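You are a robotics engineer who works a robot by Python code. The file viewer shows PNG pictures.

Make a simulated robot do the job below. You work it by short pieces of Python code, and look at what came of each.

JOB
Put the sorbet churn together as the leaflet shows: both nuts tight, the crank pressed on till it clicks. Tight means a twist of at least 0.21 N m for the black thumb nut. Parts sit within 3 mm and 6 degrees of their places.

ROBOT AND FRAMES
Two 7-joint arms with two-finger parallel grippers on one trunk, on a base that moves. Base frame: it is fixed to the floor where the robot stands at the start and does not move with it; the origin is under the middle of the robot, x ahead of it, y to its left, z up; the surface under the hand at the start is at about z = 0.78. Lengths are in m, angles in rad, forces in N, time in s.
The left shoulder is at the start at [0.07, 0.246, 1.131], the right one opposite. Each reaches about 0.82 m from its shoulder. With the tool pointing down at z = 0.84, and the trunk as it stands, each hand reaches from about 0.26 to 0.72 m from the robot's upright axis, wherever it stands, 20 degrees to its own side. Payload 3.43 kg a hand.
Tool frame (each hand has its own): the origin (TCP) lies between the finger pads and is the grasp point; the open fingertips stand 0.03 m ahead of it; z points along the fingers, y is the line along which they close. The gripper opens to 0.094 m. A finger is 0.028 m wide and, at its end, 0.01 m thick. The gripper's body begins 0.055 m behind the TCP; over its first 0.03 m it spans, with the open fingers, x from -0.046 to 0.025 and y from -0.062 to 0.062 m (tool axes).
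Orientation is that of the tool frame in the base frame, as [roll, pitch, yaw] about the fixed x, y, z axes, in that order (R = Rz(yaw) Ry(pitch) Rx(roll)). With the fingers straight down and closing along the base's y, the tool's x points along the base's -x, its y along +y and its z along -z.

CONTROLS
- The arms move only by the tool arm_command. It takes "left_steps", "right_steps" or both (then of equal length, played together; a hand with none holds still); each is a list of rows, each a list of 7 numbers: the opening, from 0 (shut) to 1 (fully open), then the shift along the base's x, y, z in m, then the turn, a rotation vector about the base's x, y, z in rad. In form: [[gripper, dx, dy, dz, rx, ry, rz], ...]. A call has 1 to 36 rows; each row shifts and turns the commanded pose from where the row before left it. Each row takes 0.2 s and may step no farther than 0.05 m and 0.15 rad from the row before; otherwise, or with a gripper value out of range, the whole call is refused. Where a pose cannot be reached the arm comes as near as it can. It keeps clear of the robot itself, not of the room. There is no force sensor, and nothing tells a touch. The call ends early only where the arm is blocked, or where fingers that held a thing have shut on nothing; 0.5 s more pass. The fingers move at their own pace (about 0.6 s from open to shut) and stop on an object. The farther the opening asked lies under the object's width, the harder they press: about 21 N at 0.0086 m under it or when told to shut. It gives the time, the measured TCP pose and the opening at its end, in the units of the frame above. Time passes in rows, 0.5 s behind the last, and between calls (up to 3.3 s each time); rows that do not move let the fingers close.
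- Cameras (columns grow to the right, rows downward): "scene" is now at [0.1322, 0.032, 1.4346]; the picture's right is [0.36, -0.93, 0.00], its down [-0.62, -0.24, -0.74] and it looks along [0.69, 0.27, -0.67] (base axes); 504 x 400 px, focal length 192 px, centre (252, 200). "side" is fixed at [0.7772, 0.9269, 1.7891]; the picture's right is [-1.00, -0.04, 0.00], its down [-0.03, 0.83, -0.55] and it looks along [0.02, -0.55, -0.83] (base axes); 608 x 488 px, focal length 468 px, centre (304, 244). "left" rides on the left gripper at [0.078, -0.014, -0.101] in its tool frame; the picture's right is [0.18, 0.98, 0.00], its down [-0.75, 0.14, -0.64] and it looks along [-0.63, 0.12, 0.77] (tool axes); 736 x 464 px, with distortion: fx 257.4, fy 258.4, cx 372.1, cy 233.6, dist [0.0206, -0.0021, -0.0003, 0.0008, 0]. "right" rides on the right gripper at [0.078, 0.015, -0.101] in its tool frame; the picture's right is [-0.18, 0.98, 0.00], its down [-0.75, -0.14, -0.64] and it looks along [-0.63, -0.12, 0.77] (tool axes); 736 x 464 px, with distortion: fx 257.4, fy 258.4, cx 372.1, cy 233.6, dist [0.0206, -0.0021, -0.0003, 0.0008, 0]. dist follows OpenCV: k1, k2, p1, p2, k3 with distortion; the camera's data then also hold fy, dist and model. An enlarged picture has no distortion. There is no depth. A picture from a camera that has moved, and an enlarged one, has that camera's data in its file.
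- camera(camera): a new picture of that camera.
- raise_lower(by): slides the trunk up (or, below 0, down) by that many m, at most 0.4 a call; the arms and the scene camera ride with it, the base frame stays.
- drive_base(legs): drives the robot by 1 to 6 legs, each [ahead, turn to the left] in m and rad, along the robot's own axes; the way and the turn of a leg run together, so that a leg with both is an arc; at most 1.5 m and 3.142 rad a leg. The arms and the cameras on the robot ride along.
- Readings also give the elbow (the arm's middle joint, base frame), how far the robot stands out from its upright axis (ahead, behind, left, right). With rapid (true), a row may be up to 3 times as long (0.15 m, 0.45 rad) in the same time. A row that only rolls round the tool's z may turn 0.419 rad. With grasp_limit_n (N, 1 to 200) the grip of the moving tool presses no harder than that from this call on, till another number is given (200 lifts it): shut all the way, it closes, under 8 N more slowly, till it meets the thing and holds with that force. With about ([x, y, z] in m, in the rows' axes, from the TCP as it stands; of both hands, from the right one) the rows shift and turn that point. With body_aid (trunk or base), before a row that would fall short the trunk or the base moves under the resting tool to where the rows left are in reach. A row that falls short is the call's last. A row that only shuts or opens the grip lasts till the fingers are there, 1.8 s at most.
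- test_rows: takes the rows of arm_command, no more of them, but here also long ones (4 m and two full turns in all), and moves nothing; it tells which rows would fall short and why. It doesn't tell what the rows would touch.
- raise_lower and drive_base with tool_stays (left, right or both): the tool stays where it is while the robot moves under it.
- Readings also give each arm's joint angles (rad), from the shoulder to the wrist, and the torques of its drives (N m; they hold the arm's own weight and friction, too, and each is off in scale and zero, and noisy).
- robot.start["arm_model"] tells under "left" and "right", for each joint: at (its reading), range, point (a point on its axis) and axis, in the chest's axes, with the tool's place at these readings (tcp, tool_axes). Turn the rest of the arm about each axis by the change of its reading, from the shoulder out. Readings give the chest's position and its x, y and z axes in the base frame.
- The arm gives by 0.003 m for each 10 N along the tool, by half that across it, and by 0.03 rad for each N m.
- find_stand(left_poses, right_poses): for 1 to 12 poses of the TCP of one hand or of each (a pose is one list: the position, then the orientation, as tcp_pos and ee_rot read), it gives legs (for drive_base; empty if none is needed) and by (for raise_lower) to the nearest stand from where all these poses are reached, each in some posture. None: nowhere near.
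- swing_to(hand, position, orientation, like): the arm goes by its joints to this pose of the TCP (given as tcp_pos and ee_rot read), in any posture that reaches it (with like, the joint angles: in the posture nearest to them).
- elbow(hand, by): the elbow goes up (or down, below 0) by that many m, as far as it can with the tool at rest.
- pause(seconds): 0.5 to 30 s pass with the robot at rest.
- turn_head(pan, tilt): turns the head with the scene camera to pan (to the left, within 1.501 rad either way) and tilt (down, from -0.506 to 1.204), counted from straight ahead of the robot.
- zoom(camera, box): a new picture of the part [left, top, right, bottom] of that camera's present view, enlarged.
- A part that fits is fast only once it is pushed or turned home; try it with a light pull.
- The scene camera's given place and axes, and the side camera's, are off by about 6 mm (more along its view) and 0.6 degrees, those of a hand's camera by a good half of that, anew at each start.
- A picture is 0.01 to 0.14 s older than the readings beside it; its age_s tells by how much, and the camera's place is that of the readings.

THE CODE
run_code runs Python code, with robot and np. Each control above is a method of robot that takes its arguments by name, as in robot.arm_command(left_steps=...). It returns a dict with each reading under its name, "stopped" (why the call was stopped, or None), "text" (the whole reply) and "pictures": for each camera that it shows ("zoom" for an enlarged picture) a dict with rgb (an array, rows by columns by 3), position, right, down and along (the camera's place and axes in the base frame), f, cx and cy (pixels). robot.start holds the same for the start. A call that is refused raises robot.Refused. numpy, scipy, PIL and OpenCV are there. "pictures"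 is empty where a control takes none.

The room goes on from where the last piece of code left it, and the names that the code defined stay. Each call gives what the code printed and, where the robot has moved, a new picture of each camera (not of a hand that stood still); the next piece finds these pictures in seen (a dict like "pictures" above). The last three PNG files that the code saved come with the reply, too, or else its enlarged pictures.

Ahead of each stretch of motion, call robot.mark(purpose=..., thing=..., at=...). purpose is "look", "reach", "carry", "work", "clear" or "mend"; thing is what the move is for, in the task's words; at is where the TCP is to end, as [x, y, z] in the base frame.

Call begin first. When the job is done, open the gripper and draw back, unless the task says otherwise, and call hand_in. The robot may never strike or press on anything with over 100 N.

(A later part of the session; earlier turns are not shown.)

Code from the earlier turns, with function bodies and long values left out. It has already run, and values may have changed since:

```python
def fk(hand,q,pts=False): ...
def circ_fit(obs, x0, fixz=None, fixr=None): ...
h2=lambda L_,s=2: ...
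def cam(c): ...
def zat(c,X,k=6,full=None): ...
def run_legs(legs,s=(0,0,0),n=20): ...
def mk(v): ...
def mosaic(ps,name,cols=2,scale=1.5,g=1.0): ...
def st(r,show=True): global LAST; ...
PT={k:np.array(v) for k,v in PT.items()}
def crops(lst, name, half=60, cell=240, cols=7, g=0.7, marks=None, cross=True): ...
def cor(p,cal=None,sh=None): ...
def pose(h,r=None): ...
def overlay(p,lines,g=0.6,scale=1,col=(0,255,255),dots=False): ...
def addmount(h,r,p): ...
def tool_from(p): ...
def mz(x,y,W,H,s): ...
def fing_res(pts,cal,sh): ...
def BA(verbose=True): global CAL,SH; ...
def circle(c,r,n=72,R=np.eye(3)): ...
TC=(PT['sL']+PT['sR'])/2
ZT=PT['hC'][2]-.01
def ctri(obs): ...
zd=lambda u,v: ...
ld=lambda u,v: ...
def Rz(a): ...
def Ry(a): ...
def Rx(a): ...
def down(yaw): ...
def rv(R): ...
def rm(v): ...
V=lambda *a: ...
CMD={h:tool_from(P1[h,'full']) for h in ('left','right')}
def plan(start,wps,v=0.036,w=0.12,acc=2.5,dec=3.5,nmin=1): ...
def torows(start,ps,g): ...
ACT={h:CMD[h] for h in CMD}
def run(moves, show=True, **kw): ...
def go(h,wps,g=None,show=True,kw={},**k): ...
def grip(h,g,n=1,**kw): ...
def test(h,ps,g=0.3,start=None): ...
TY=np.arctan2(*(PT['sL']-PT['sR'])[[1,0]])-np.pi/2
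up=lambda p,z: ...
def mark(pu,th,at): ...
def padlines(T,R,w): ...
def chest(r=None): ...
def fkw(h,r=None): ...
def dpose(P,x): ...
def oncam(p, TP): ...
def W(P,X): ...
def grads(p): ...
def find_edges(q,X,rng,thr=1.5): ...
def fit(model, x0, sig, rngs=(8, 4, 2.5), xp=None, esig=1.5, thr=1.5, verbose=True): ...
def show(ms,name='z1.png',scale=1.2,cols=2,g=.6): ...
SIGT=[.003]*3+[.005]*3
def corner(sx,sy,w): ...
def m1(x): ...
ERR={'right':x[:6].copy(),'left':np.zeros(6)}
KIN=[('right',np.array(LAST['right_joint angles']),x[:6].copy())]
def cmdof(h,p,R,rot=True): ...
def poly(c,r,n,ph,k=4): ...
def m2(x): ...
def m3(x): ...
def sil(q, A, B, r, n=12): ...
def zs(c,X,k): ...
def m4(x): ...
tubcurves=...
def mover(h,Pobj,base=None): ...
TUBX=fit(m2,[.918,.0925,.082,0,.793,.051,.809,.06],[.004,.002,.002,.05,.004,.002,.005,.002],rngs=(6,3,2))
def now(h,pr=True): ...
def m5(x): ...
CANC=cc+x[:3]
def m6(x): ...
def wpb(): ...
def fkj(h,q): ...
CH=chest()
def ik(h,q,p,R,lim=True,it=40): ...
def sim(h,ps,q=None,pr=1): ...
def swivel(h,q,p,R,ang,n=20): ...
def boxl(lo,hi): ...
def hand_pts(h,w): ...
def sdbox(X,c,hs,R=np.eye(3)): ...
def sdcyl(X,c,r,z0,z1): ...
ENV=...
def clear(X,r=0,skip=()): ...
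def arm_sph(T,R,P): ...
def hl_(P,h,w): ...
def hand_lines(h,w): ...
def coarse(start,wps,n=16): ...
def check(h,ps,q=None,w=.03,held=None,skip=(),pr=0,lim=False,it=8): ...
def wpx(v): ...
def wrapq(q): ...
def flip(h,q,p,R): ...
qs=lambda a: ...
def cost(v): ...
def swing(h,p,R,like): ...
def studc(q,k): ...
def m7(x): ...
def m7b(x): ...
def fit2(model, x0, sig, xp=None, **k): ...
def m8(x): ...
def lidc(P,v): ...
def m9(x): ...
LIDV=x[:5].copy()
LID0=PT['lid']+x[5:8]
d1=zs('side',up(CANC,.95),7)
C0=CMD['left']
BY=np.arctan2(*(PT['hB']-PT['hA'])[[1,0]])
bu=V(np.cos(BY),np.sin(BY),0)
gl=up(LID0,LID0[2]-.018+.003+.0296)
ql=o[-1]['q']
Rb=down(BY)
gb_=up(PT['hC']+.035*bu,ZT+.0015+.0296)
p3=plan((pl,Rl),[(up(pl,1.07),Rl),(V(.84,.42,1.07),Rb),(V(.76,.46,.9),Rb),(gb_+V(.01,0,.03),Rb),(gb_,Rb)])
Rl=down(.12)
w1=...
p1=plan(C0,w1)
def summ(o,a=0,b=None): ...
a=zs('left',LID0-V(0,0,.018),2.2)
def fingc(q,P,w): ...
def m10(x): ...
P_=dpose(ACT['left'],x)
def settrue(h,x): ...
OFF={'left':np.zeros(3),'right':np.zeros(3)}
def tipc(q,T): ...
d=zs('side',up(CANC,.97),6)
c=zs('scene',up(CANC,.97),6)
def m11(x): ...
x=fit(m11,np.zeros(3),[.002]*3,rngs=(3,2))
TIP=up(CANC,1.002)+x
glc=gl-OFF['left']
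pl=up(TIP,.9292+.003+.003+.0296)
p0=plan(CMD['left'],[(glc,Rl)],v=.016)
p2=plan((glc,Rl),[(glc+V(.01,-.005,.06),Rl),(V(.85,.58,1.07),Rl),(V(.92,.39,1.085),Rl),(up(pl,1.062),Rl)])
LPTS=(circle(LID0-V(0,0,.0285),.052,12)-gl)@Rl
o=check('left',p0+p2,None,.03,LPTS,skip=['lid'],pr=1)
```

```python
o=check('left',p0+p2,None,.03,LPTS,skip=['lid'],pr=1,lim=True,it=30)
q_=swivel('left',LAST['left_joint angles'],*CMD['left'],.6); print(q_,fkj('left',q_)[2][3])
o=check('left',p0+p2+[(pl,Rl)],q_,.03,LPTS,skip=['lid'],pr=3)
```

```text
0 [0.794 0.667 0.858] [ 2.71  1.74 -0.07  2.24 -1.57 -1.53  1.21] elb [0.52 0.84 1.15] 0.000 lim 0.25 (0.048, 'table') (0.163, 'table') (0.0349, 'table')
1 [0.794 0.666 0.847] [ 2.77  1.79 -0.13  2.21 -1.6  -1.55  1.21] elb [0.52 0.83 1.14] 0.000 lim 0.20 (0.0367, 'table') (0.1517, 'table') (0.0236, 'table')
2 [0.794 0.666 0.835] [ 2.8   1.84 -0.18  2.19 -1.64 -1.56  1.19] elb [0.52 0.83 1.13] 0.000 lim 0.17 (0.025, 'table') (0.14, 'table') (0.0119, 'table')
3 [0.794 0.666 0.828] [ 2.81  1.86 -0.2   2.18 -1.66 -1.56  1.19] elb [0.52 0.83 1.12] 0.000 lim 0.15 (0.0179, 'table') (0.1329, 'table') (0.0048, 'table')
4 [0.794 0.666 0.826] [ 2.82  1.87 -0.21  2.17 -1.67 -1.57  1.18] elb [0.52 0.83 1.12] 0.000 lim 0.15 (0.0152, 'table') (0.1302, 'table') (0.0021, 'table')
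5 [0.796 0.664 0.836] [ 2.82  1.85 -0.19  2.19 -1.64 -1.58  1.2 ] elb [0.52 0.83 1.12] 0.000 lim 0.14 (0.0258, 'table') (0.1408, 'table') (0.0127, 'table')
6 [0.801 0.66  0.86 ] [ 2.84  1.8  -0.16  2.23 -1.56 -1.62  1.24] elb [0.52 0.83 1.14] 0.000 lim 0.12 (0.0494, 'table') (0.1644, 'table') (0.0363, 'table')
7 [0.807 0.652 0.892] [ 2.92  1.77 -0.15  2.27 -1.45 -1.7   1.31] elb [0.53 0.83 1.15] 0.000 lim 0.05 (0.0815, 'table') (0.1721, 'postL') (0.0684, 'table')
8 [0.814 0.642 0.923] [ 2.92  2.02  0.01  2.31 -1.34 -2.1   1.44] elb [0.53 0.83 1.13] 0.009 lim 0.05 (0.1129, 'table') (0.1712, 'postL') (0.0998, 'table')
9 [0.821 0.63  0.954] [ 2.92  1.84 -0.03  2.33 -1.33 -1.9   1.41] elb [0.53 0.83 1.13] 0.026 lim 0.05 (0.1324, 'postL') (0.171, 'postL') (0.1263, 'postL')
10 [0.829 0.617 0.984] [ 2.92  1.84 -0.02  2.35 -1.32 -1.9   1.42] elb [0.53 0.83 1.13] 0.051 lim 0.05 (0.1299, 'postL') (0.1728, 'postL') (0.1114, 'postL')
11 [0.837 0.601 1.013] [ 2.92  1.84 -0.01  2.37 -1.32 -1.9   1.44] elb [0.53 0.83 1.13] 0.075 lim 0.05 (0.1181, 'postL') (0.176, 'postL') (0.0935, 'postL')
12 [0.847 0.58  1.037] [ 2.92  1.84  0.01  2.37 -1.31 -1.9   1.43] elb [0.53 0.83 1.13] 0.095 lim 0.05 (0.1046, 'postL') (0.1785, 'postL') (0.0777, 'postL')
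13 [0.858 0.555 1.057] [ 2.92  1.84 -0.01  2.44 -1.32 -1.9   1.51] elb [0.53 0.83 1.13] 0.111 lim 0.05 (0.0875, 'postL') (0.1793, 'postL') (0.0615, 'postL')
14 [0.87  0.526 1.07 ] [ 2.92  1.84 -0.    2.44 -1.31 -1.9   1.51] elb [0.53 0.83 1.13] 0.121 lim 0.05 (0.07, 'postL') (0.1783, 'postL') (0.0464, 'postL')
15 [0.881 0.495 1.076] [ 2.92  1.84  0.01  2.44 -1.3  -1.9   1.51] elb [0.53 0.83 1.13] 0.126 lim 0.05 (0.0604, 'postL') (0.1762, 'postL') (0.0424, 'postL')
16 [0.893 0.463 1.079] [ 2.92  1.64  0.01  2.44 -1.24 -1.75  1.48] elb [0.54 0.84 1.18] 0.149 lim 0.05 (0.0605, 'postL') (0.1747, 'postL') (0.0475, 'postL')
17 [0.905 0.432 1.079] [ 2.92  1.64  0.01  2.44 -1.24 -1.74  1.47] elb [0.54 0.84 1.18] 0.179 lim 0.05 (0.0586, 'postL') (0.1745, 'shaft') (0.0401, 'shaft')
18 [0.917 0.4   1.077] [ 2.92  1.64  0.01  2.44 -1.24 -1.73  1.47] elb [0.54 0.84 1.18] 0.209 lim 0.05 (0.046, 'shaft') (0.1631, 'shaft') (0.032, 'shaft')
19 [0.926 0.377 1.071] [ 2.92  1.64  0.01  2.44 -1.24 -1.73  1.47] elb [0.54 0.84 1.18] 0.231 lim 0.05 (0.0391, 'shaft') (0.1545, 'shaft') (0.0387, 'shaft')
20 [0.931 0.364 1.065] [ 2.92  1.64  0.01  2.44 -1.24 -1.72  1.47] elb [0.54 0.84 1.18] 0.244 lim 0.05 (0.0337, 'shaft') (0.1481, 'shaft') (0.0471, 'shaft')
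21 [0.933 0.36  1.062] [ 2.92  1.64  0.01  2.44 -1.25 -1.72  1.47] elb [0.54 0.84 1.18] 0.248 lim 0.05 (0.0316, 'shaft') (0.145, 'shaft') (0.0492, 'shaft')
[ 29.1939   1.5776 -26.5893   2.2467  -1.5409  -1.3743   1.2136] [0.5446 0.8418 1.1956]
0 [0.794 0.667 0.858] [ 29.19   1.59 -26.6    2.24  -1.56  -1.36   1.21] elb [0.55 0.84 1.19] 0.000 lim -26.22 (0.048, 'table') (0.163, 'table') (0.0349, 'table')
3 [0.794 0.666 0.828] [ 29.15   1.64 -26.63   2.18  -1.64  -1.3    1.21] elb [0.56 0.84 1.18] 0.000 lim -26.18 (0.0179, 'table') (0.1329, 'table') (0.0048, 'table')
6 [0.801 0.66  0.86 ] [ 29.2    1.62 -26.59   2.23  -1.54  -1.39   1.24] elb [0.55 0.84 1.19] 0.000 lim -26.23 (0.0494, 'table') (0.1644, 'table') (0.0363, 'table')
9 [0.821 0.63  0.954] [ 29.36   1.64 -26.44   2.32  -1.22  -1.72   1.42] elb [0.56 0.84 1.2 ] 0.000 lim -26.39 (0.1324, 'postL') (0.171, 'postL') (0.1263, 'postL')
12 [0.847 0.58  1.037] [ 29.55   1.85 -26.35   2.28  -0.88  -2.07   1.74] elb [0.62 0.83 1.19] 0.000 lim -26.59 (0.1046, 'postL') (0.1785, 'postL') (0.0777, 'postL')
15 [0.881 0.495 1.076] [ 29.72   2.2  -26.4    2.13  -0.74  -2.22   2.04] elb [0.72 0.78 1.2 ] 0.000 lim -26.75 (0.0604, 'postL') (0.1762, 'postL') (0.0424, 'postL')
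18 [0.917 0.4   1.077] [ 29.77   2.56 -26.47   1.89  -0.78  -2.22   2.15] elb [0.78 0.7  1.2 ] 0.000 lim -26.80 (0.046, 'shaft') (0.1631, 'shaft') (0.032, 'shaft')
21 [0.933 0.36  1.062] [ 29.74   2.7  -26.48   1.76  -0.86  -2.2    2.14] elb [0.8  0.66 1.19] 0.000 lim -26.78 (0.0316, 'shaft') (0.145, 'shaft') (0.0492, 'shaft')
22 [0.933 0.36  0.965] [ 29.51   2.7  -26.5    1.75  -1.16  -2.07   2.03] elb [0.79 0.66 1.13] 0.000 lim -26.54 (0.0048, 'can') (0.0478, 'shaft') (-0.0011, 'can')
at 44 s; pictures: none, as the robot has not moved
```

```python
def elbow_up(h,q,p,R,dz,pr=False):
    q=ik(h,np.array(q,float),p,R,lim=False)[0]; z0=fkj(h,q)[2][3][2]; prev=None
    for i in range(200):
        T,RT,P,J=fkj(h,q); nv=np.linalg.svd(J)[2][-1]
        if prev is None: nv*=np.sign((fkj(h,q+1e-3*nv)[2][3][2]-P[3][2])*dz)
        elif nv@prev<0: nv=-nv
        prev=nv; q=ik(h,q+.03*nv,p,R,lim=False)[0]
        if pr and i%5==0: print(np.round(q,2),P[3])
        if abs(P[3][2]-z0)>abs(dz): break
    return q
q_=elbow_up('left',LAST['left_joint angles'],*CMD['left'],.17,True)
o=check('left',p0+p2+[(pl,Rl)],q_,.03,LPTS,skip=['lid'],pr=3)
```

```text
[ 2.68  1.71 -0.02  2.25 -1.55 -1.52  1.22] [0.5231 0.8371 1.1568]
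[ 2.72  1.63 -0.1   2.25 -1.54 -1.44  1.22] [0.5346 0.8406 1.1782]
[ 2.82  1.6  -0.21  2.25 -1.54 -1.41  1.21] [0.5397 0.8414 1.1873]
[ 2.92  1.59 -0.31  2.25 -1.54 -1.39  1.21] [0.5415 0.8416 1.1905]
[ 3.03  1.59 -0.42  2.25 -1.54 -1.39  1.21] [0.5424 0.8417 1.192 ]
[ 3.13  1.58 -0.53  2.25 -1.54 -1.39  1.21] [0.5429 0.8417 1.1929]
[ 3.24  1.58 -0.63  2.25 -1.54 -1.38  1.21] [0.5433 0.8417 1.1935]
[ 3.35  1.58 -0.74  2.25 -1.54 -1.38  1.21] [0.5436 0.8418 1.1939]
[ 3.45  1.58 -0.85  2.25 -1.54 -1.38  1.21] [0.5438 0.8418 1.1943]
[ 3.56  1.58 -0.95  2.25 -1.54 -1.38  1.21] [0.544  0.8418 1.1946]
[ 3.66  1.58 -1.06  2.25 -1.54 -1.38  1.21] [0.5441 0.8418 1.1948]
[ 3.77  1.58 -1.16  2.25 -1.54 -1.38  1.21] [0.5442 0.8418 1.1951]
[ 3.88  1.58 -1.27  2.25 -1.54 -1.38  1.21] [0.5444 0.8418 1.1953]
[ 3.98  1.58 -1.38  2.25 -1.54 -1.37  1.21] [0.5445 0.8418 1.1955]
[ 4.09  1.58 -1.48  2.25 -1.54 -1.37  1.21] [0.5446 0.8418 1.1956]
[ 4.19  1.58 -1.59  2.25 -1.54 -1.37  1.21] [0.5447 0.8418 1.1958]
[ 4.3   1.58 -1.69  2.25 -1.54 -1.37  1.21] [0.5448 0.8418 1.196 ]
[ 4.4   1.58 -1.8   2.25 -1.54 -1.37  1.21] [0.5449 0.8418 1.1962]
[ 4.51  1.58 -1.91  2.25 -1.54 -1.37  1.21] [0.545  0.8418 1.1963]
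[ 4.62  1.58 -2.01  2.25 -1.54 -1.37  1.21] [0.5451 0.8418 1.1965]
[ 4.72  1.58 -2.12  2.25 -1.54 -1.37  1.21] [0.5452 0.8419 1.1968]
[ 4.83  1.58 -2.23  2.25 -1.54 -1.37  1.21] [0.5454 0.8419 1.197 ]
[ 4.93  1.58 -2.33  2.25 -1.54 -1.37  1.21] [0.5456 0.8419 1.1973]
[ 5.04  1.58 -2.44  2.25 -1.54 -1.37  1.21] [0.5458 0.8419 1.1977]
[ 5.15  1.58 -2.54  2.25 -1.54 -1.36  1.21] [0.5461 0.8419 1.1981]
[ 5.25  1.59 -2.65  2.25 -1.54 -1.36  1.21] [0.5464 0.8419 1.1987]
[ 5.36  1.59 -2.76  2.25 -1.54 -1.36  1.21] [0.547  0.8419 1.1996]
[ 5.46  1.6  -2.86  2.25 -1.54 -1.35  1.21] [0.5479 0.8419 1.2011]
[ 5.56  1.61 -2.97  2.25 -1.54 -1.33  1.21] [0.5497 0.8419 1.2041]
[ 5.65  1.65 -3.07  2.25 -1.54 -1.29  1.21] [0.5549 0.8417 1.2125]
[ 5.68  1.75 -3.13  2.25 -1.53 -1.19  1.21] [0.5679 0.8397 1.2324]
[ 5.68  1.85 -3.16  2.25 -1.52 -1.09  1.2 ] [0.5839 0.8347 1.2551]
[ 5.66  1.95 -3.19  2.25 -1.51 -0.98  1.19] [0.6006 0.827  1.2769]
[ 5.65  2.05 -3.21  2.25 -1.5  -0.87  1.19] [0.6176 0.8165 1.2972]
[ 5.64  2.15 -3.23  2.25 -1.49 -0.77  1.17] [0.6347 0.8035 1.3159]
0 [0.794 0.667 0.858] [ 5.6   2.23 -3.23  2.24 -1.49 -0.68  1.18] elb [0.65 0.79 1.33] 0.000 lim -2.63 (0.048, 'table') (0.163, 'table') (0.0349, 'table')
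3 [0.794 0.666 0.828] [ 5.43  2.22 -3.15  2.17 -1.6  -0.65  1.24] elb [0.67 0.79 1.31] 0.000 lim -2.47 (0.0179, 'table') (0.1329, 'table') (0.0048, 'table')
6 [0.801 0.66  0.86 ] [ 5.57  2.24 -3.19  2.23 -1.47 -0.69  1.19] elb [0.66 0.79 1.33] 0.000 lim -2.60 (0.0494, 'table') (0.1644, 'table') (0.0363, 'table')
9 [0.821 0.63  0.954] [ 5.87  2.33 -3.15  2.32 -1.07 -0.88  1.09] elb [0.63 0.77 1.38] 0.000 lim -2.90 (0.1324, 'postL') (0.171, 'postL') (0.1263, 'postL')
12 [0.847 0.58  1.037] [ 5.97  2.43 -2.93  2.28 -0.71 -1.09  1.12] elb [0.62 0.74 1.42] 0.000 lim -3.00 (0.1046, 'postL') (0.1785, 'postL') (0.0777, 'postL')
15 [0.881 0.495 1.076] [ 5.84  2.64 -2.63  2.13 -0.47 -1.14  1.22] elb [0.66 0.68 1.44] 0.000 lim -2.87 (0.0604, 'postL') (0.1762, 'postL') (0.0424, 'postL')
18 [0.917 0.4   1.077] [ 5.67  2.91 -2.45  1.89 -0.35 -1.16  1.3 ] elb [0.71 0.61 1.43] 0.000 lim -2.70 (0.046, 'shaft') (0.1631, 'shaft') (0.032, 'shaft')
21 [0.933 0.36  1.062] [ 5.58  3.03 -2.41  1.76 -0.33 -1.15  1.33] elb [0.74 0.58 1.42] 0.000 lim -2.61 (0.0316, 'shaft') (0.145, 'shaft') (0.0492, 'shaft')
22 [0.933 0.36  0.965] [ 5.4   3.12 -2.5   1.75 -0.5  -0.91  1.31] elb [0.77 0.55 1.38] 0.000 lim -2.43 (0.0048, 'can') (0.0478, 'shaft') (-0.0011, 'can')
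at 44 s; pictures: none, as the robot has not moved
```

```python
lift=glc+V(.004,-.002,.06)
qa_=sim('left',p0+plan((glc,Rl),[(lift,Rl)]),pr=0)
for tgt,seed in ((V(.865,.55,1.085),[2.55,.65,.6,2.2,-.5,-1.3,1.3]),(up(pl,1.10),[2.33,.24,.87,1.76,-.47,-1.29,1.5])):
    qb_=ik('left',seed,tgt,Rl)[0]; print(qa_,qb_)
    for t in np.linspace(0,1,9):
        T,R,P,_=fkj('left',qa_+(qb_-qa_)*t); print(np.round(T,3),np.round(rv(R@Rl.T),2),clear(W((T,R),hand_pts('left',.03)),0,['lid']),clear(W((T,R),LPTS),0,['lid']))
```

```text
[ 2.6186  1.6568  0.0843  2.2736 -1.4727 -1.536   1.2431] [ 2.7441  0.799   0.4816  2.2009 -0.6103 -1.3575  1.2962]
[0.798 0.664 0.886] [0. 0. 0.] (0.0752, 'table') (0.0621, 'table')
[0.814 0.665 0.912] [ 0.   -0.    0.01] (0.1017, 'table') (0.0885, 'table')
[0.828 0.661 0.94 ] [ 0.   -0.01  0.01] (0.1291, 'table') (0.1147, 'crank')
[0.84  0.653 0.967] [ 0.01 -0.01  0.01] (0.1497, 'postL') (0.1278, 'crank')
[0.851 0.64  0.995] [ 0.   -0.01  0.01] (0.1436, 'postL') (0.1244, 'postL')
[0.859 0.623 1.021] [ 0.   -0.01  0.01] (0.1323, 'postL') (0.1071, 'postL')
[0.864 0.602 1.045] [ 0.   -0.01  0.01] (0.1203, 'postL') (0.0936, 'postL')
[0.866 0.577 1.066] [ 0.   -0.01  0.  ] (0.1055, 'postL') (0.0785, 'postL')
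[0.865 0.55  1.085] [-0.  0. -0.] (0.0964, 'postL') (0.0707, 'postL')
[ 2.6186  1.6568  0.0843  2.2736 -1.4727 -1.536   1.2431] [ 2.374   0.2468  0.9019  1.7324 -0.4076 -1.3678  1.4941]
[0.798 0.664 0.886] [0. 0. 0.] (0.0752, 'table') (0.0621, 'table')
[0.826 0.689 0.917] [0.06 0.01 0.05] (0.1054, 'table') (0.0906, 'table')
[0.858 0.696 0.955] [ 0.11 -0.01  0.1 ] (0.1413, 'table') (0.1146, 'crank')
[0.892 0.682 0.993] [ 0.14 -0.03  0.12] (0.1436, 'crank') (0.1195, 'crank')
[0.923 0.649 1.029] [ 0.15 -0.05  0.13] (0.1457, 'postL') (0.1283, 'postL')
[0.947 0.596 1.06 ] [ 0.13 -0.07  0.12] (0.1104, 'postL') (0.0882, 'postL')
[0.959 0.527 1.082] [ 0.1  -0.07  0.09] (0.0724, 'postL') (0.0471, 'postL')
[0.956 0.447 1.095] [ 0.05 -0.05  0.05] (0.0753, 'postL') (0.0596, 'shaft')
[0.933 0.36  1.1  ] [ 0. -0. -0.] (0.0687, 'shaft') (0.0718, 'shaft')
at 44 s; pictures: none, as the robot has not moved
```

```python
r=run({'left':(p0,.5)})
r=grip('left',0.0); assert .025<r['left_gripper_width']<.033
mark('carry','lid',pl)
r=go('left',[(lift,Rl)],v=.03,acc=2,dec=1.5)
mid=V(.865,.55,1.085); r=swing('left',mid,Rl,ik('left',[2.55,.65,.6,2.2,-.5,-1.3,1.3],mid,Rl)[0])
del ENV['lid']
r=go('left',[(V(.915,.40,1.09),Rl),(up(pl,1.058),Rl)],v=.034,acc=1.5,dec=4.5)
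LC=up(TIP,1.058-.0146-.002)
a=zs('left',LC-V(0,0,.018),2.2); a2=zs('left',LC-V(0,0,.04),1.3); c=zs('scene',LC-V(0,0,.018),6); d=zs('side',LC-V(0,0,.018),6)
def m12(x):
    TP={'left':dpose(ACT['left'],x)}; qa=oncam(a,TP); q2=oncam(a2,TP); P=dpose((LC,np.eye(3)),np.r_[x[6:11],0]); l=lidc(P,LIDV)
    return [(qa,t) for t in l[:4]]+[(q2,t) for t in tubcurves(TUBX)[:2]]+studc(q2,'sL')+studc(q2,'sR')+[(cor(c),l[3]),(cor(d),l[3])]
x=fit(m12,np.r_[ERR['left'][:3],np.zeros(8)],SIGT+[.003]*3+[.02]*2,rngs=(12,8,5,3,2)); show(m12(x),scale=1.25); print(LC+x[6:9]-TIP)
```

```text
left n 5 t 45.7 at [0.795  0.6656 0.825 ] err mm [ 0.6 -0.  -0.6] rot [ 0.001  0.006 -0.004] w 0.0471
   q [ 2.822  1.868 -0.209  2.171 -1.66  -1.573  1.183] tq [ 5.11 -8.61  7.22  4.01 -0.03 -0.08 -0.08] elbow [0.5168 0.8268 1.1168] chest 1.2104
left n 1 t 46.7 at [0.7953 0.6654 0.8249] err mm [ 0.8 -0.2 -0.7] rot [ 0.001  0.006 -0.004] w 0.029
   q [ 2.826  1.871 -0.213  2.169 -1.66  -1.576  1.183] tq [ 5.55 -8.56  7.51  4.06  0.02 -0.04 -0.12] elbow [0.5181 0.826  1.1132] chest 1.2104
left n 4 t 48.0 at [0.7984 0.6631 0.8841] err mm [-0.1 -0.5 -1.5] rot [ 0.001  0.001 -0.003] w 0.029
   q [ 2.684  1.773  0.059  2.276 -1.475 -1.665  1.255] tq [ 5.58 -9.26  8.09  3.67  0.15 -0.23 -0.1 ] elbow [0.5253 0.8329 1.1466] chest 1.2106
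left at [0.8655 0.5494 1.0859] err mm [ 0.5 -0.6  0.9] rot [0.002 0.002 0.003]
t 50.2 None q [ 2.738  0.808  0.492  2.201 -0.611 -1.375  1.311] elbow [0.6265, 0.7561, 1.3946] chest [0.4771, 0.3026, 1.2109]
left n 9 t 52.4 at [0.9329 0.3582 1.0581] err mm [-0.5 -1.7  0.1] rot [0.002 0.001 0.004] w 0.029
   q [ 2.361  0.183  0.813  1.759 -0.44  -1.215  1.435] tq [13.31  2.94  6.01 -4.82 -0.04 -0.09 -0.11] elbow [0.7497 0.5944 1.4016] chest 1.2107
x(e-3) [ 0.4  1.8 -1.3 -0.9  2.  -0.7 -1.7 -0.   0.3  4.4 -0.5] 
  sd [0.17 0.19 0.24 1.52 1.58 1.96 0.13 0.15 0.22 2.94 3.31]
   left:25/25~0.5 left:26/37~0.3 left:18/37~0.0 left:55/73~0.3 left:33/80~0.3 left:45/80~0.2 left:15/17~0.6 left:1/8~1.0 left:5/8~0.2 left:14/17~0.5 left:4/8~0.4 left:5/8~0.4 scene:46/73~0.4 side:58/73~0.3
[-0.0017 -0.      0.041 ]
at 52 s; pictures: scene, left, side, z1.png
```

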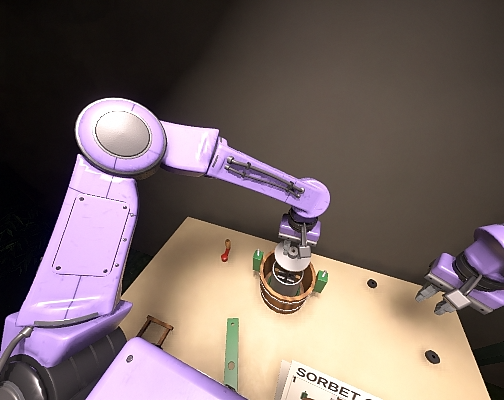

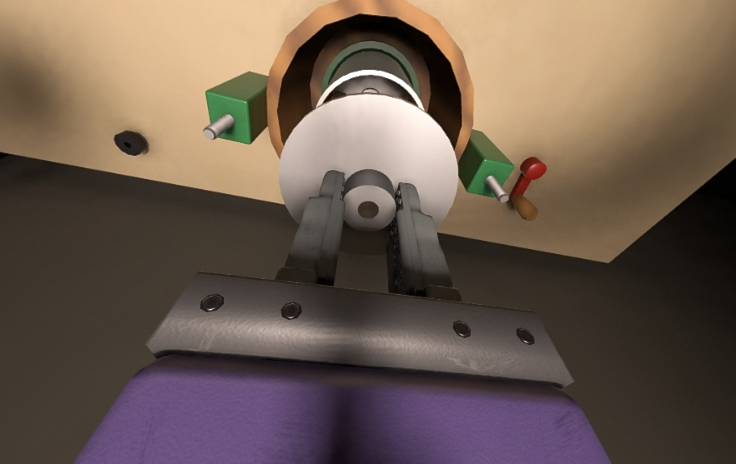

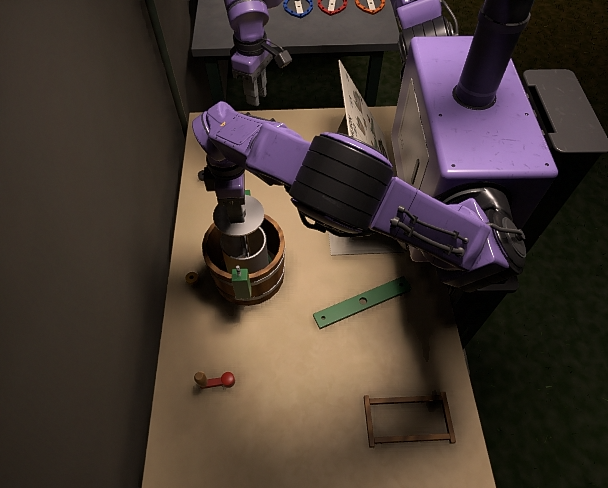

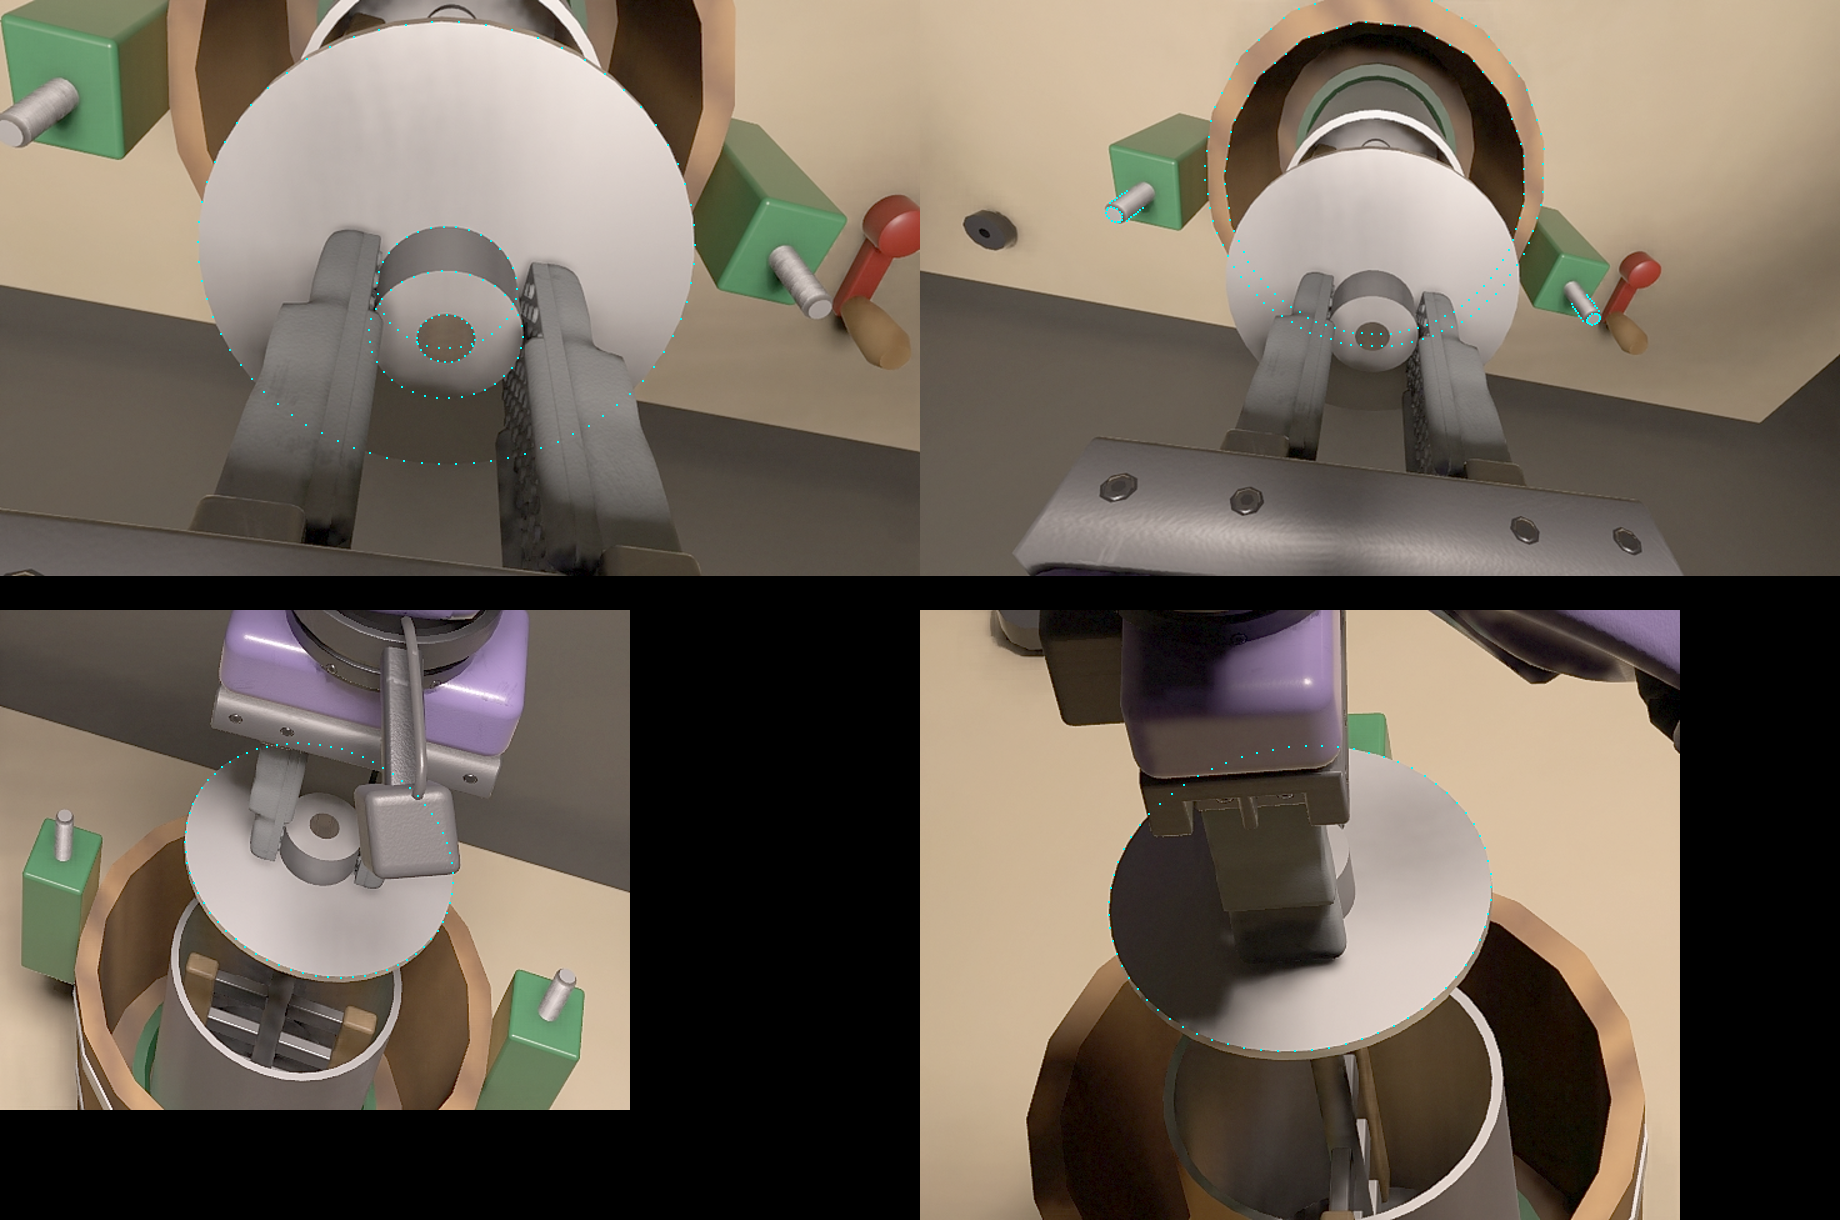

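```python
settrue('left',x); Pl_=dpose((LC,np.eye(3)),np.r_[x[6:9],x[9:11]*.6,0]); mv=mover('left',Pl_); LREL=(Pl_[0]-dpose(ACT['left'],x)[0])
r=go('left',[mv(up(TIP,1.036)),mv(up(TIP,1.028)),mv(up(TIP,.997))],v=.007,dec=2)
LC=up(TIP,.997)
a=zs('left',LC-V(0,0,.018),2.2); a2=zs('left',LC-V(0,0,.04),1.3); c=zs('scene',LC-V(0,0,.018),6); d=zs('side',LC-V(0,0,.018),6)
x=fit(m12,np.r_[ERR['left'][:3],np.zeros(8)],SIGT+[.003]*3+[.02]*2,rngs=(8,5,3,2)); show(m12(x),scale=1.25); print(LC+x[6:9]-TIP)
```

```text
left n 9 t 54.7 at [0.9354 0.3589 1.0126] err mm [ 0.5 -1.  -0.8] rot [-0.003 -0.     0.004] w 0.029
   q [ 2.276  0.157  0.777  1.761 -0.545 -1.103  1.431] tq [14.16  3.55  6.28 -3.84  0.01 -0.07 -0.11] elbow [0.7675 0.5906 1.3818] chest 1.2104
x(e-3) [ 0.2  1.3 -0.8 -0.9  0.6 -0.4  0.8  0.1 -0.3 -3.5 -3.1] 
  sd [0.14 0.18 0.17 1.76 1.82 1.61 0.12 0.14 0.19 3.12 3.41]
   left:25/25~0.2 left:22/37~0.2 left:16/37~0.0 left:54/73~0.3 left:43/80~0.2 left:51/80~0.0 left:15/17~0.5 left:5/8~1.0 left:6/8~0.2 left:13/17~0.5 left:7/8~0.2 left:5/8~0.2 scene:58/73~0.5 side:53/73~0.3
[ 0.0008  0.0001 -0.0039]
at 55 s; pictures: scene, left, side, z1.png
```

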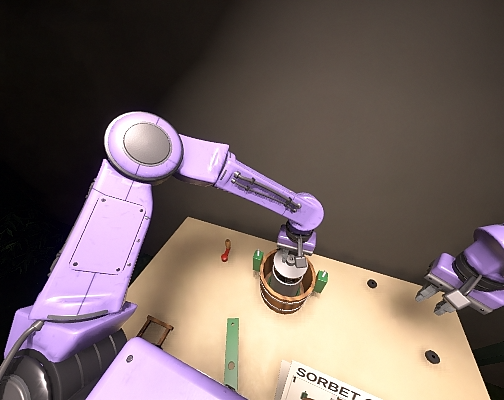

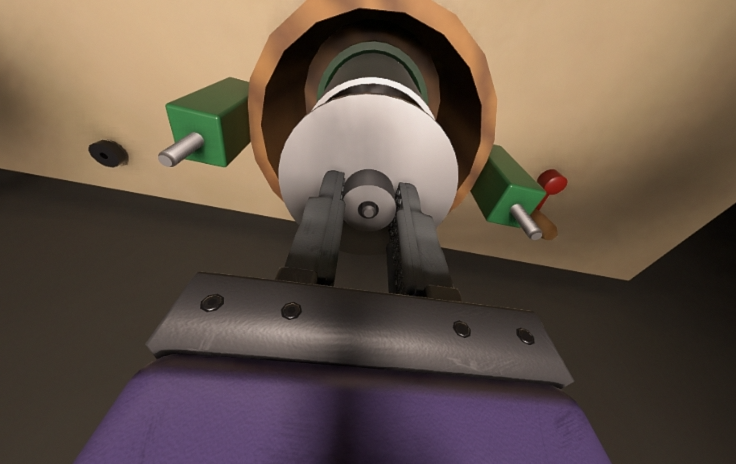

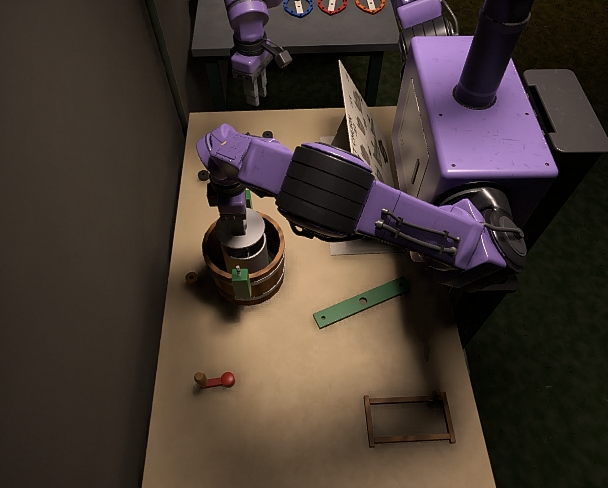

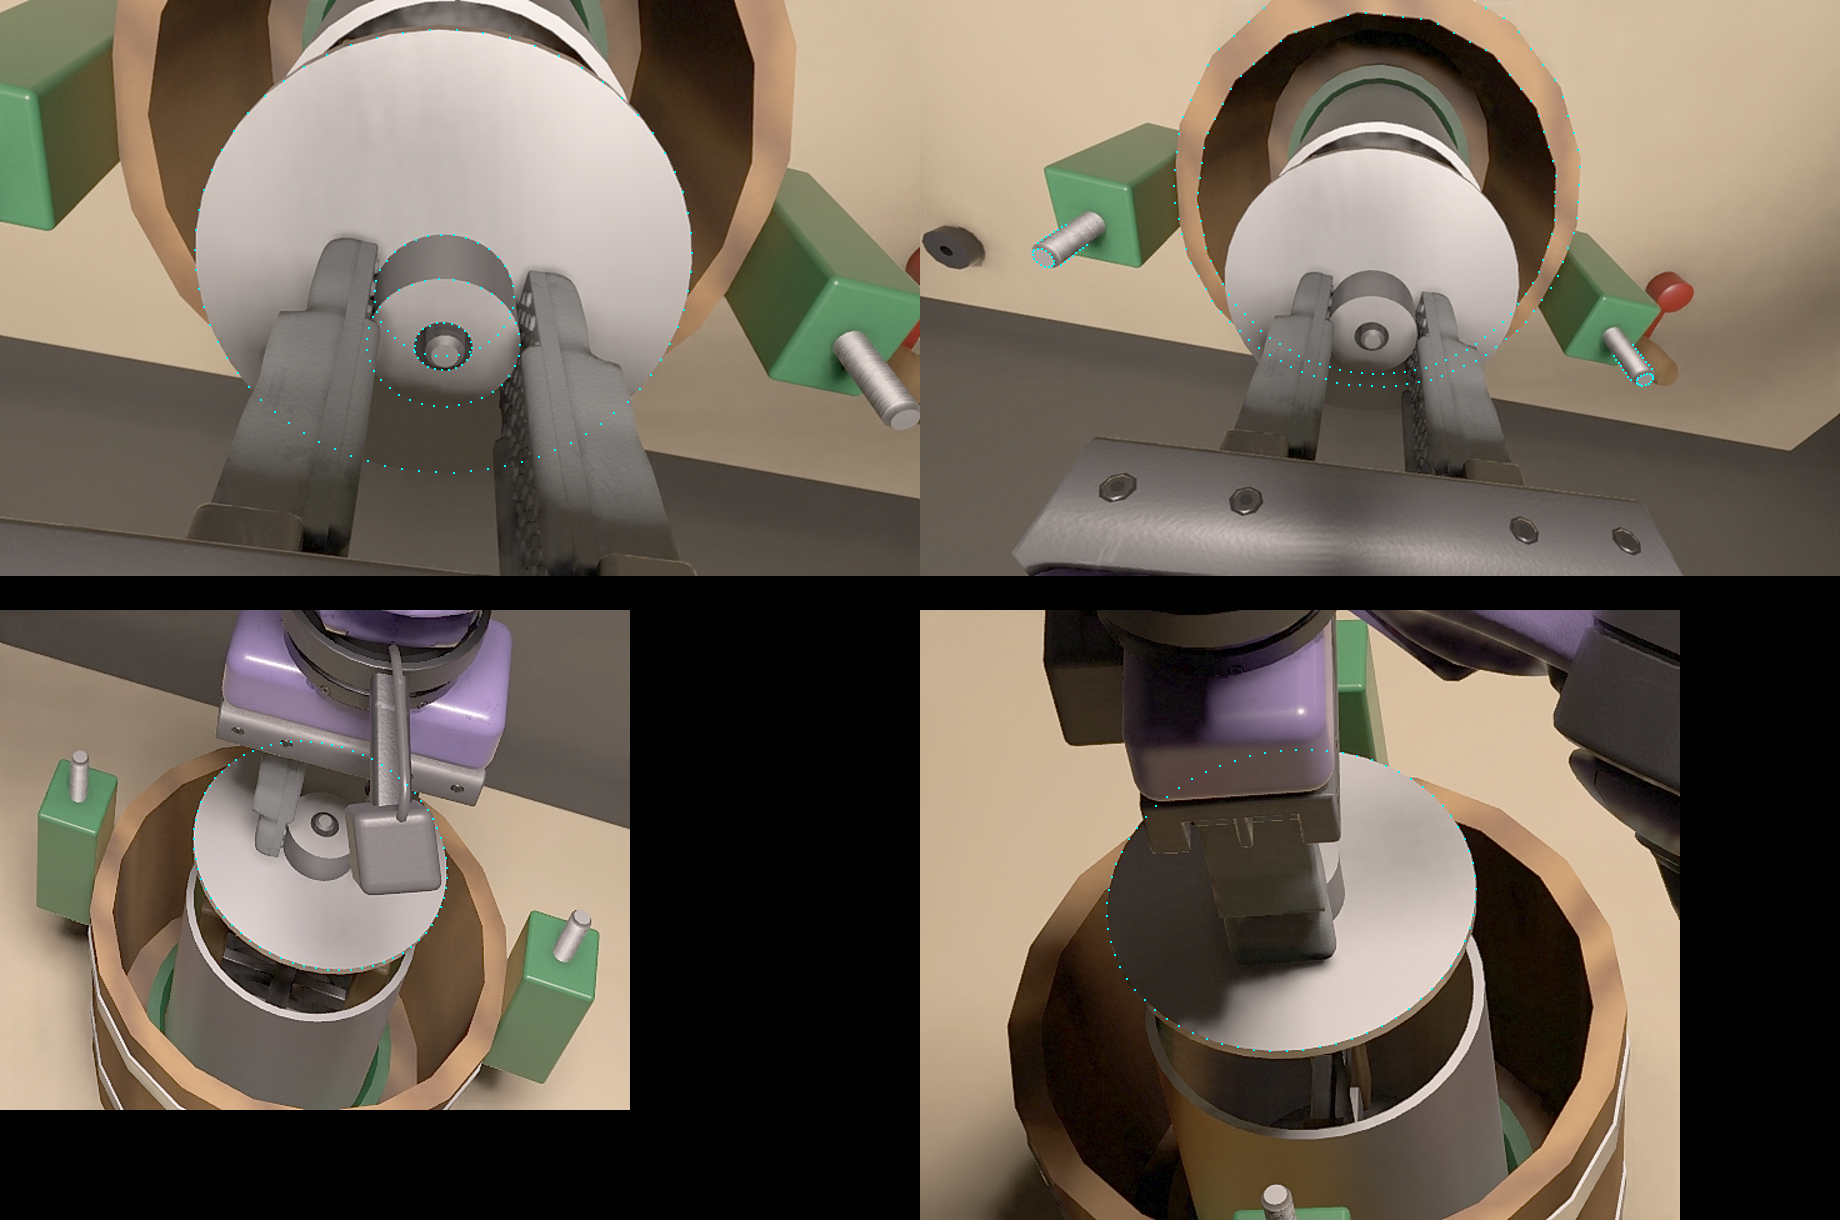

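```python
settrue('left',x); Pl_=(LC+x[6:9],np.eye(3)); mv=mover('left',Pl_); AX=(CANC+up(TIP,CANC[2]))/2
r=go('left',[mv(up(AX,.985)),mv(up(AX,.9497))],v=.01,dec=4)
LC=up(AX,.9502)
a=zs('left',LC-V(0,0,.018),2.2); a2=zs('left',LC-V(0,0,.02),1.15); c=zs('scene',LC-V(0,0,.018),6); d=zs('side',LC-V(0,0,.018),6)
x=fit(m12,np.r_[ERR['left'][:3],np.zeros(8)],SIGT+[.003]*3+[.02]*2,rngs=(8,5,3,2)); show(m12(x),scale=1.0); print(LC+x[6:9]-CANC)
```

```text
left n 8 t 56.5 at [0.9364 0.36   0.9674] err mm [ 2.1 -0.3  1.1] rot [0.    0.    0.004] w 0.029
   q [ 2.194  0.117  0.735  1.749 -0.63  -1.005  1.433] tq [13.01  2.28  5.18 -3.12  0.1  -0.14 -0.09] elbow [0.7828 0.5779 1.362 ] chest 1.2105
x(e-3) [-1.6  0.3 -0.4 -1.8  1.1 -0.6 -0.2 -0.2  1.7 -2.9 -2.3] 
  sd [0.08 0.15 0.11 1.84 1.61 1.7  0.09 0.11 0.16 2.98 3.26]
   left:15/25~0.5 left:23/37~0.2 left:17/37~0.0 left:55/73~0.2 left:51/80~0.2 left:62/80~0.2 left:17/17~0.2 left:7/8~0.0 left:5/8~0.3 left:16/17~0.2 left:5/8~0.5 left:8/8~0.0 scene:58/73~0.3 side:60/73~0.2
[-0.0003 -0.0006  0.0227]
at 56 s; pictures: scene, left, side, z1.png
```

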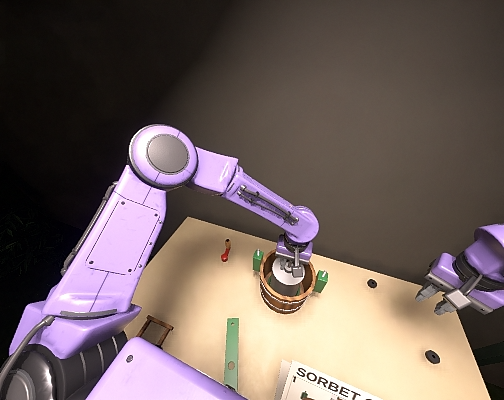

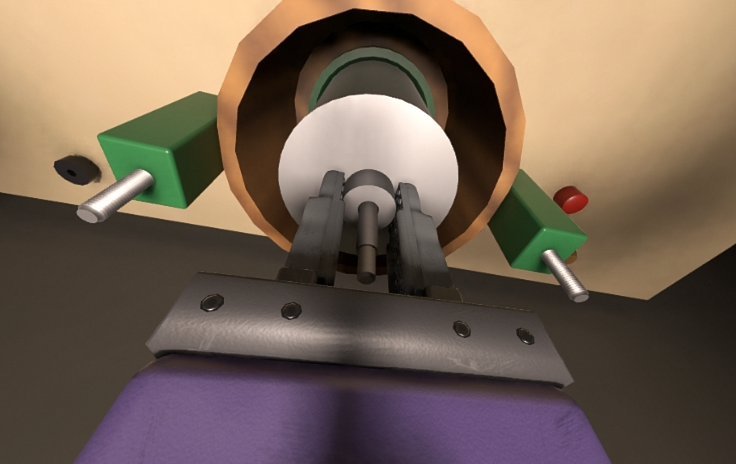

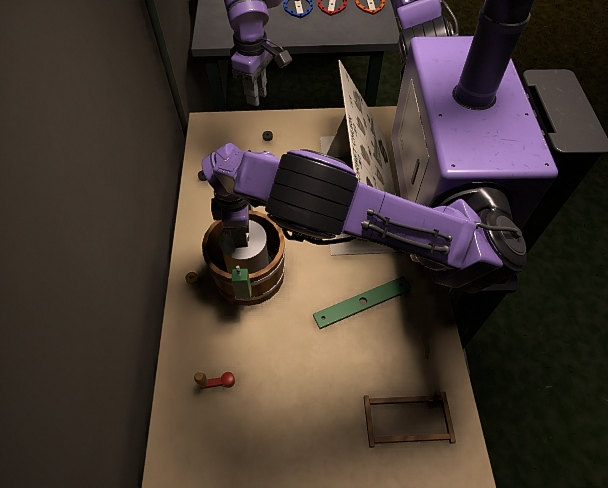

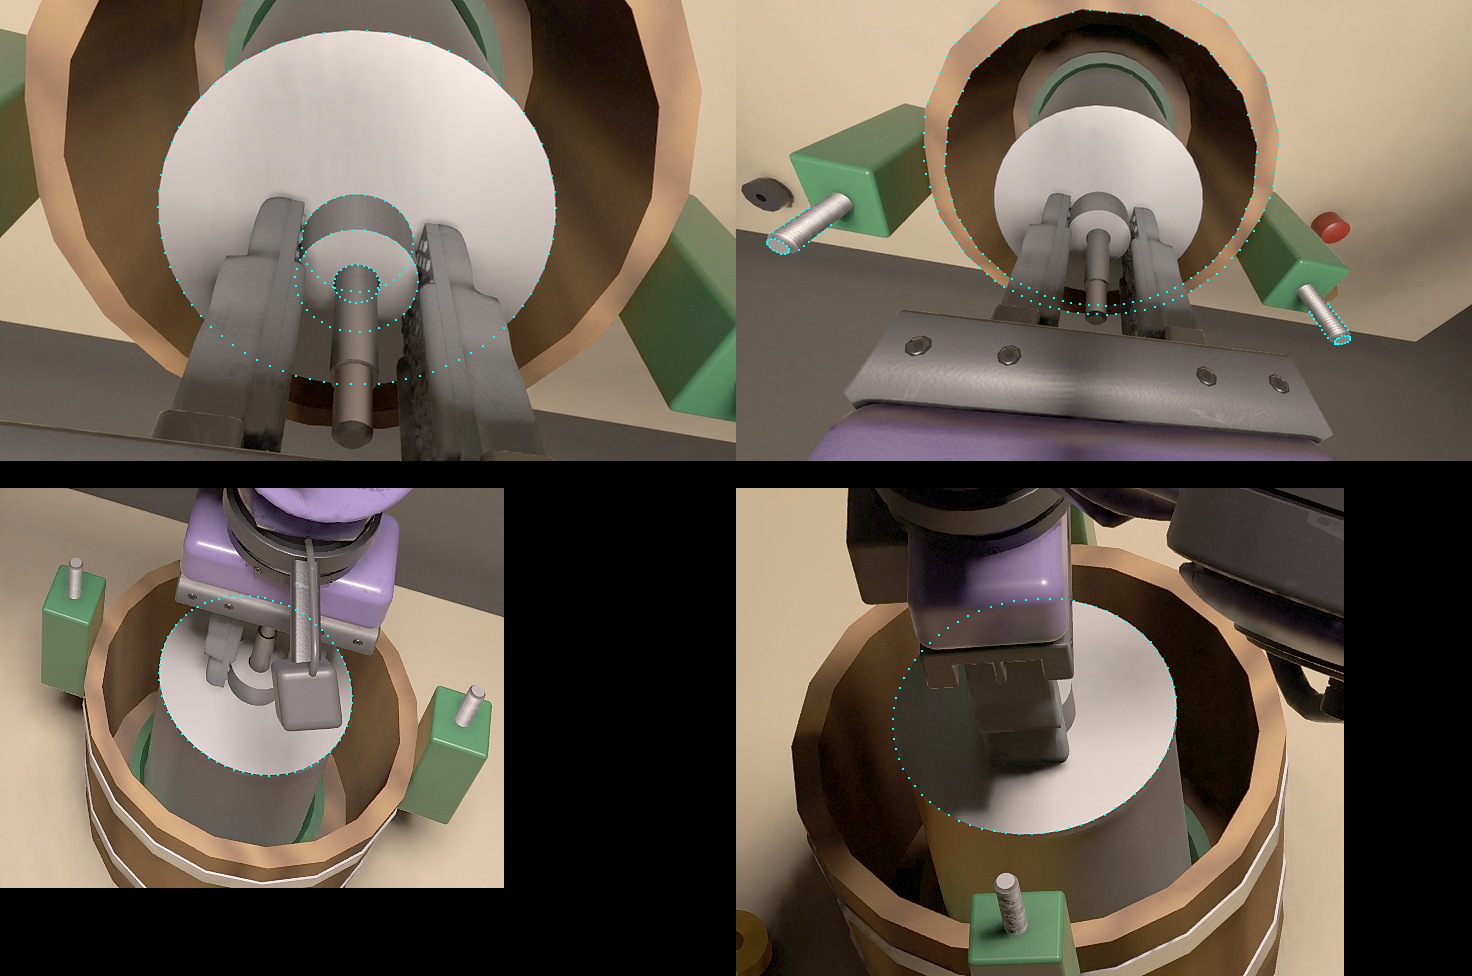

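```python
settrue('left',x)
ENV['can']=lambda X:np.minimum(sdcyl(X,TC,.052,.8,.934),sdcyl(X,TC,.015,.8,.952))
chestsd=lambda X:sdbox(X,CH[0]+CH[1]@V(.03,0,-.05),V(.11,.16,.17),CH[1])
C0=CMD['left']; bv=V(-bu[1],bu[0],0); GO=.035
gb_=up(PT['hC']+GO*bu,ZT+.0015+.0296)
BW=np.array([up(PT['hC'],ZT)+s*bu+t*bv for s in np.linspace(-.125,.125,11) for t in (-.018,.018)])
tv=V(-np.sin(TY),np.cos(TY),0)
for nm,y0,y1,sgn,ym in (('A',BY,TY-np.pi/2,-1,.2),('B',BY-np.pi,TY-np.pi/2,1,-1.3)):
    Rb=down(y0); R1=down(y1); BPTS=(BW-gb_)@Rb; pbar=up(TC+sgn*GO*tv,.9604+.0311)
    p3=plan(C0,[(up(C0[0],1.04),C0[1]),(up(C0[0],1.085),C0[1]),(V(.80,.46,1.02),down(ym)),(gb_+V(.035,.01,.07),Rb),(gb_+V(.008,.002,.03),Rb)],w=.14)
    p4=plan((gb_,Rb),[(gb_+V(.012,.005,.05),Rb),(V(.775,.52,.99),down(y0+(y1-y0)*.3)),(V(.86,.46,1.085),down(y0+(y1-y0)*.7)),(up(pbar,1.085),R1),(up(pbar,1.043),R1)])
    o=check('left',p3+[(gb_,Rb)],None,.052); print(nm,len(p3),len(p4)); summ(o,4,-3)
    o2=check('left',p4+[(pbar,R1)],o[-1]['q'],.036,BPTS); summ(o2,2,-4); print('chest',min(chestsd(W(P,BPTS)).min() for P in p4),min(chestsd(W(P,hand_pts('left',.05))).min() for P in p3+p4))
    test('left',p3[1::2]+[(gb_,Rb)]+p4+[(pbar,R1)])
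```

```text
A 16 21
lim 0.00 hand (0.0364, 'shaft') arm (0.094, 'leaf') held (1, '') q6 0.23 e 0.0000 qend [ 1.94  0.02  0.44  2.41 -2.16 -0.68  3.16]
lim -0.26 hand (0.0462, 'shaft') arm (0.1078, 'leaf') held (0.024, 'postL') q6 0.12 e 0.0000 qend [ 2.57 -0.51  0.35  1.68 -3.08  0.89  1.72]
chest 0.05514559339327965 0.005982813915849044
left hand would fall short: row 12, 13, 14, 15, 16, 17, 18 (row 12: joint 4 at its end (1 is at the shoulder); short by 0.023 m and 0.052 rad; another posture of the arm reaches the last pose; with body_aid the robot looks for a place from which the rows are in reach)
B 26 16
lim 0.00 hand (0.0397, 'shaft') arm (0.0941, 'leaf') held (1, '') q6 1.22 e 0.0000 qend [ 1.58  0.57  0.7   2.41 -1.96 -1.2  -0.36]
lim -0.06 hand (0.0588, 'shaft') arm (0.108, 'leaf') held (0.0484, 'shaft') q6 1.21 e 0.0000 qend [ 2.15  0.34  0.84  1.83 -0.76 -1.18 -0.08]
chest 0.059391373848310225 0.0505592698999222
left hand would fall short: row 17, 18, 19, 20, 21, 22 (row 17: joint 4 at its end (1 is at the shoulder); short by 0.019 m and 0.017 rad; another posture of the arm reaches the last pose; with body_aid the robot looks for a place from which the rows are in reach)
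at 56 s; pictures: scene, side
```

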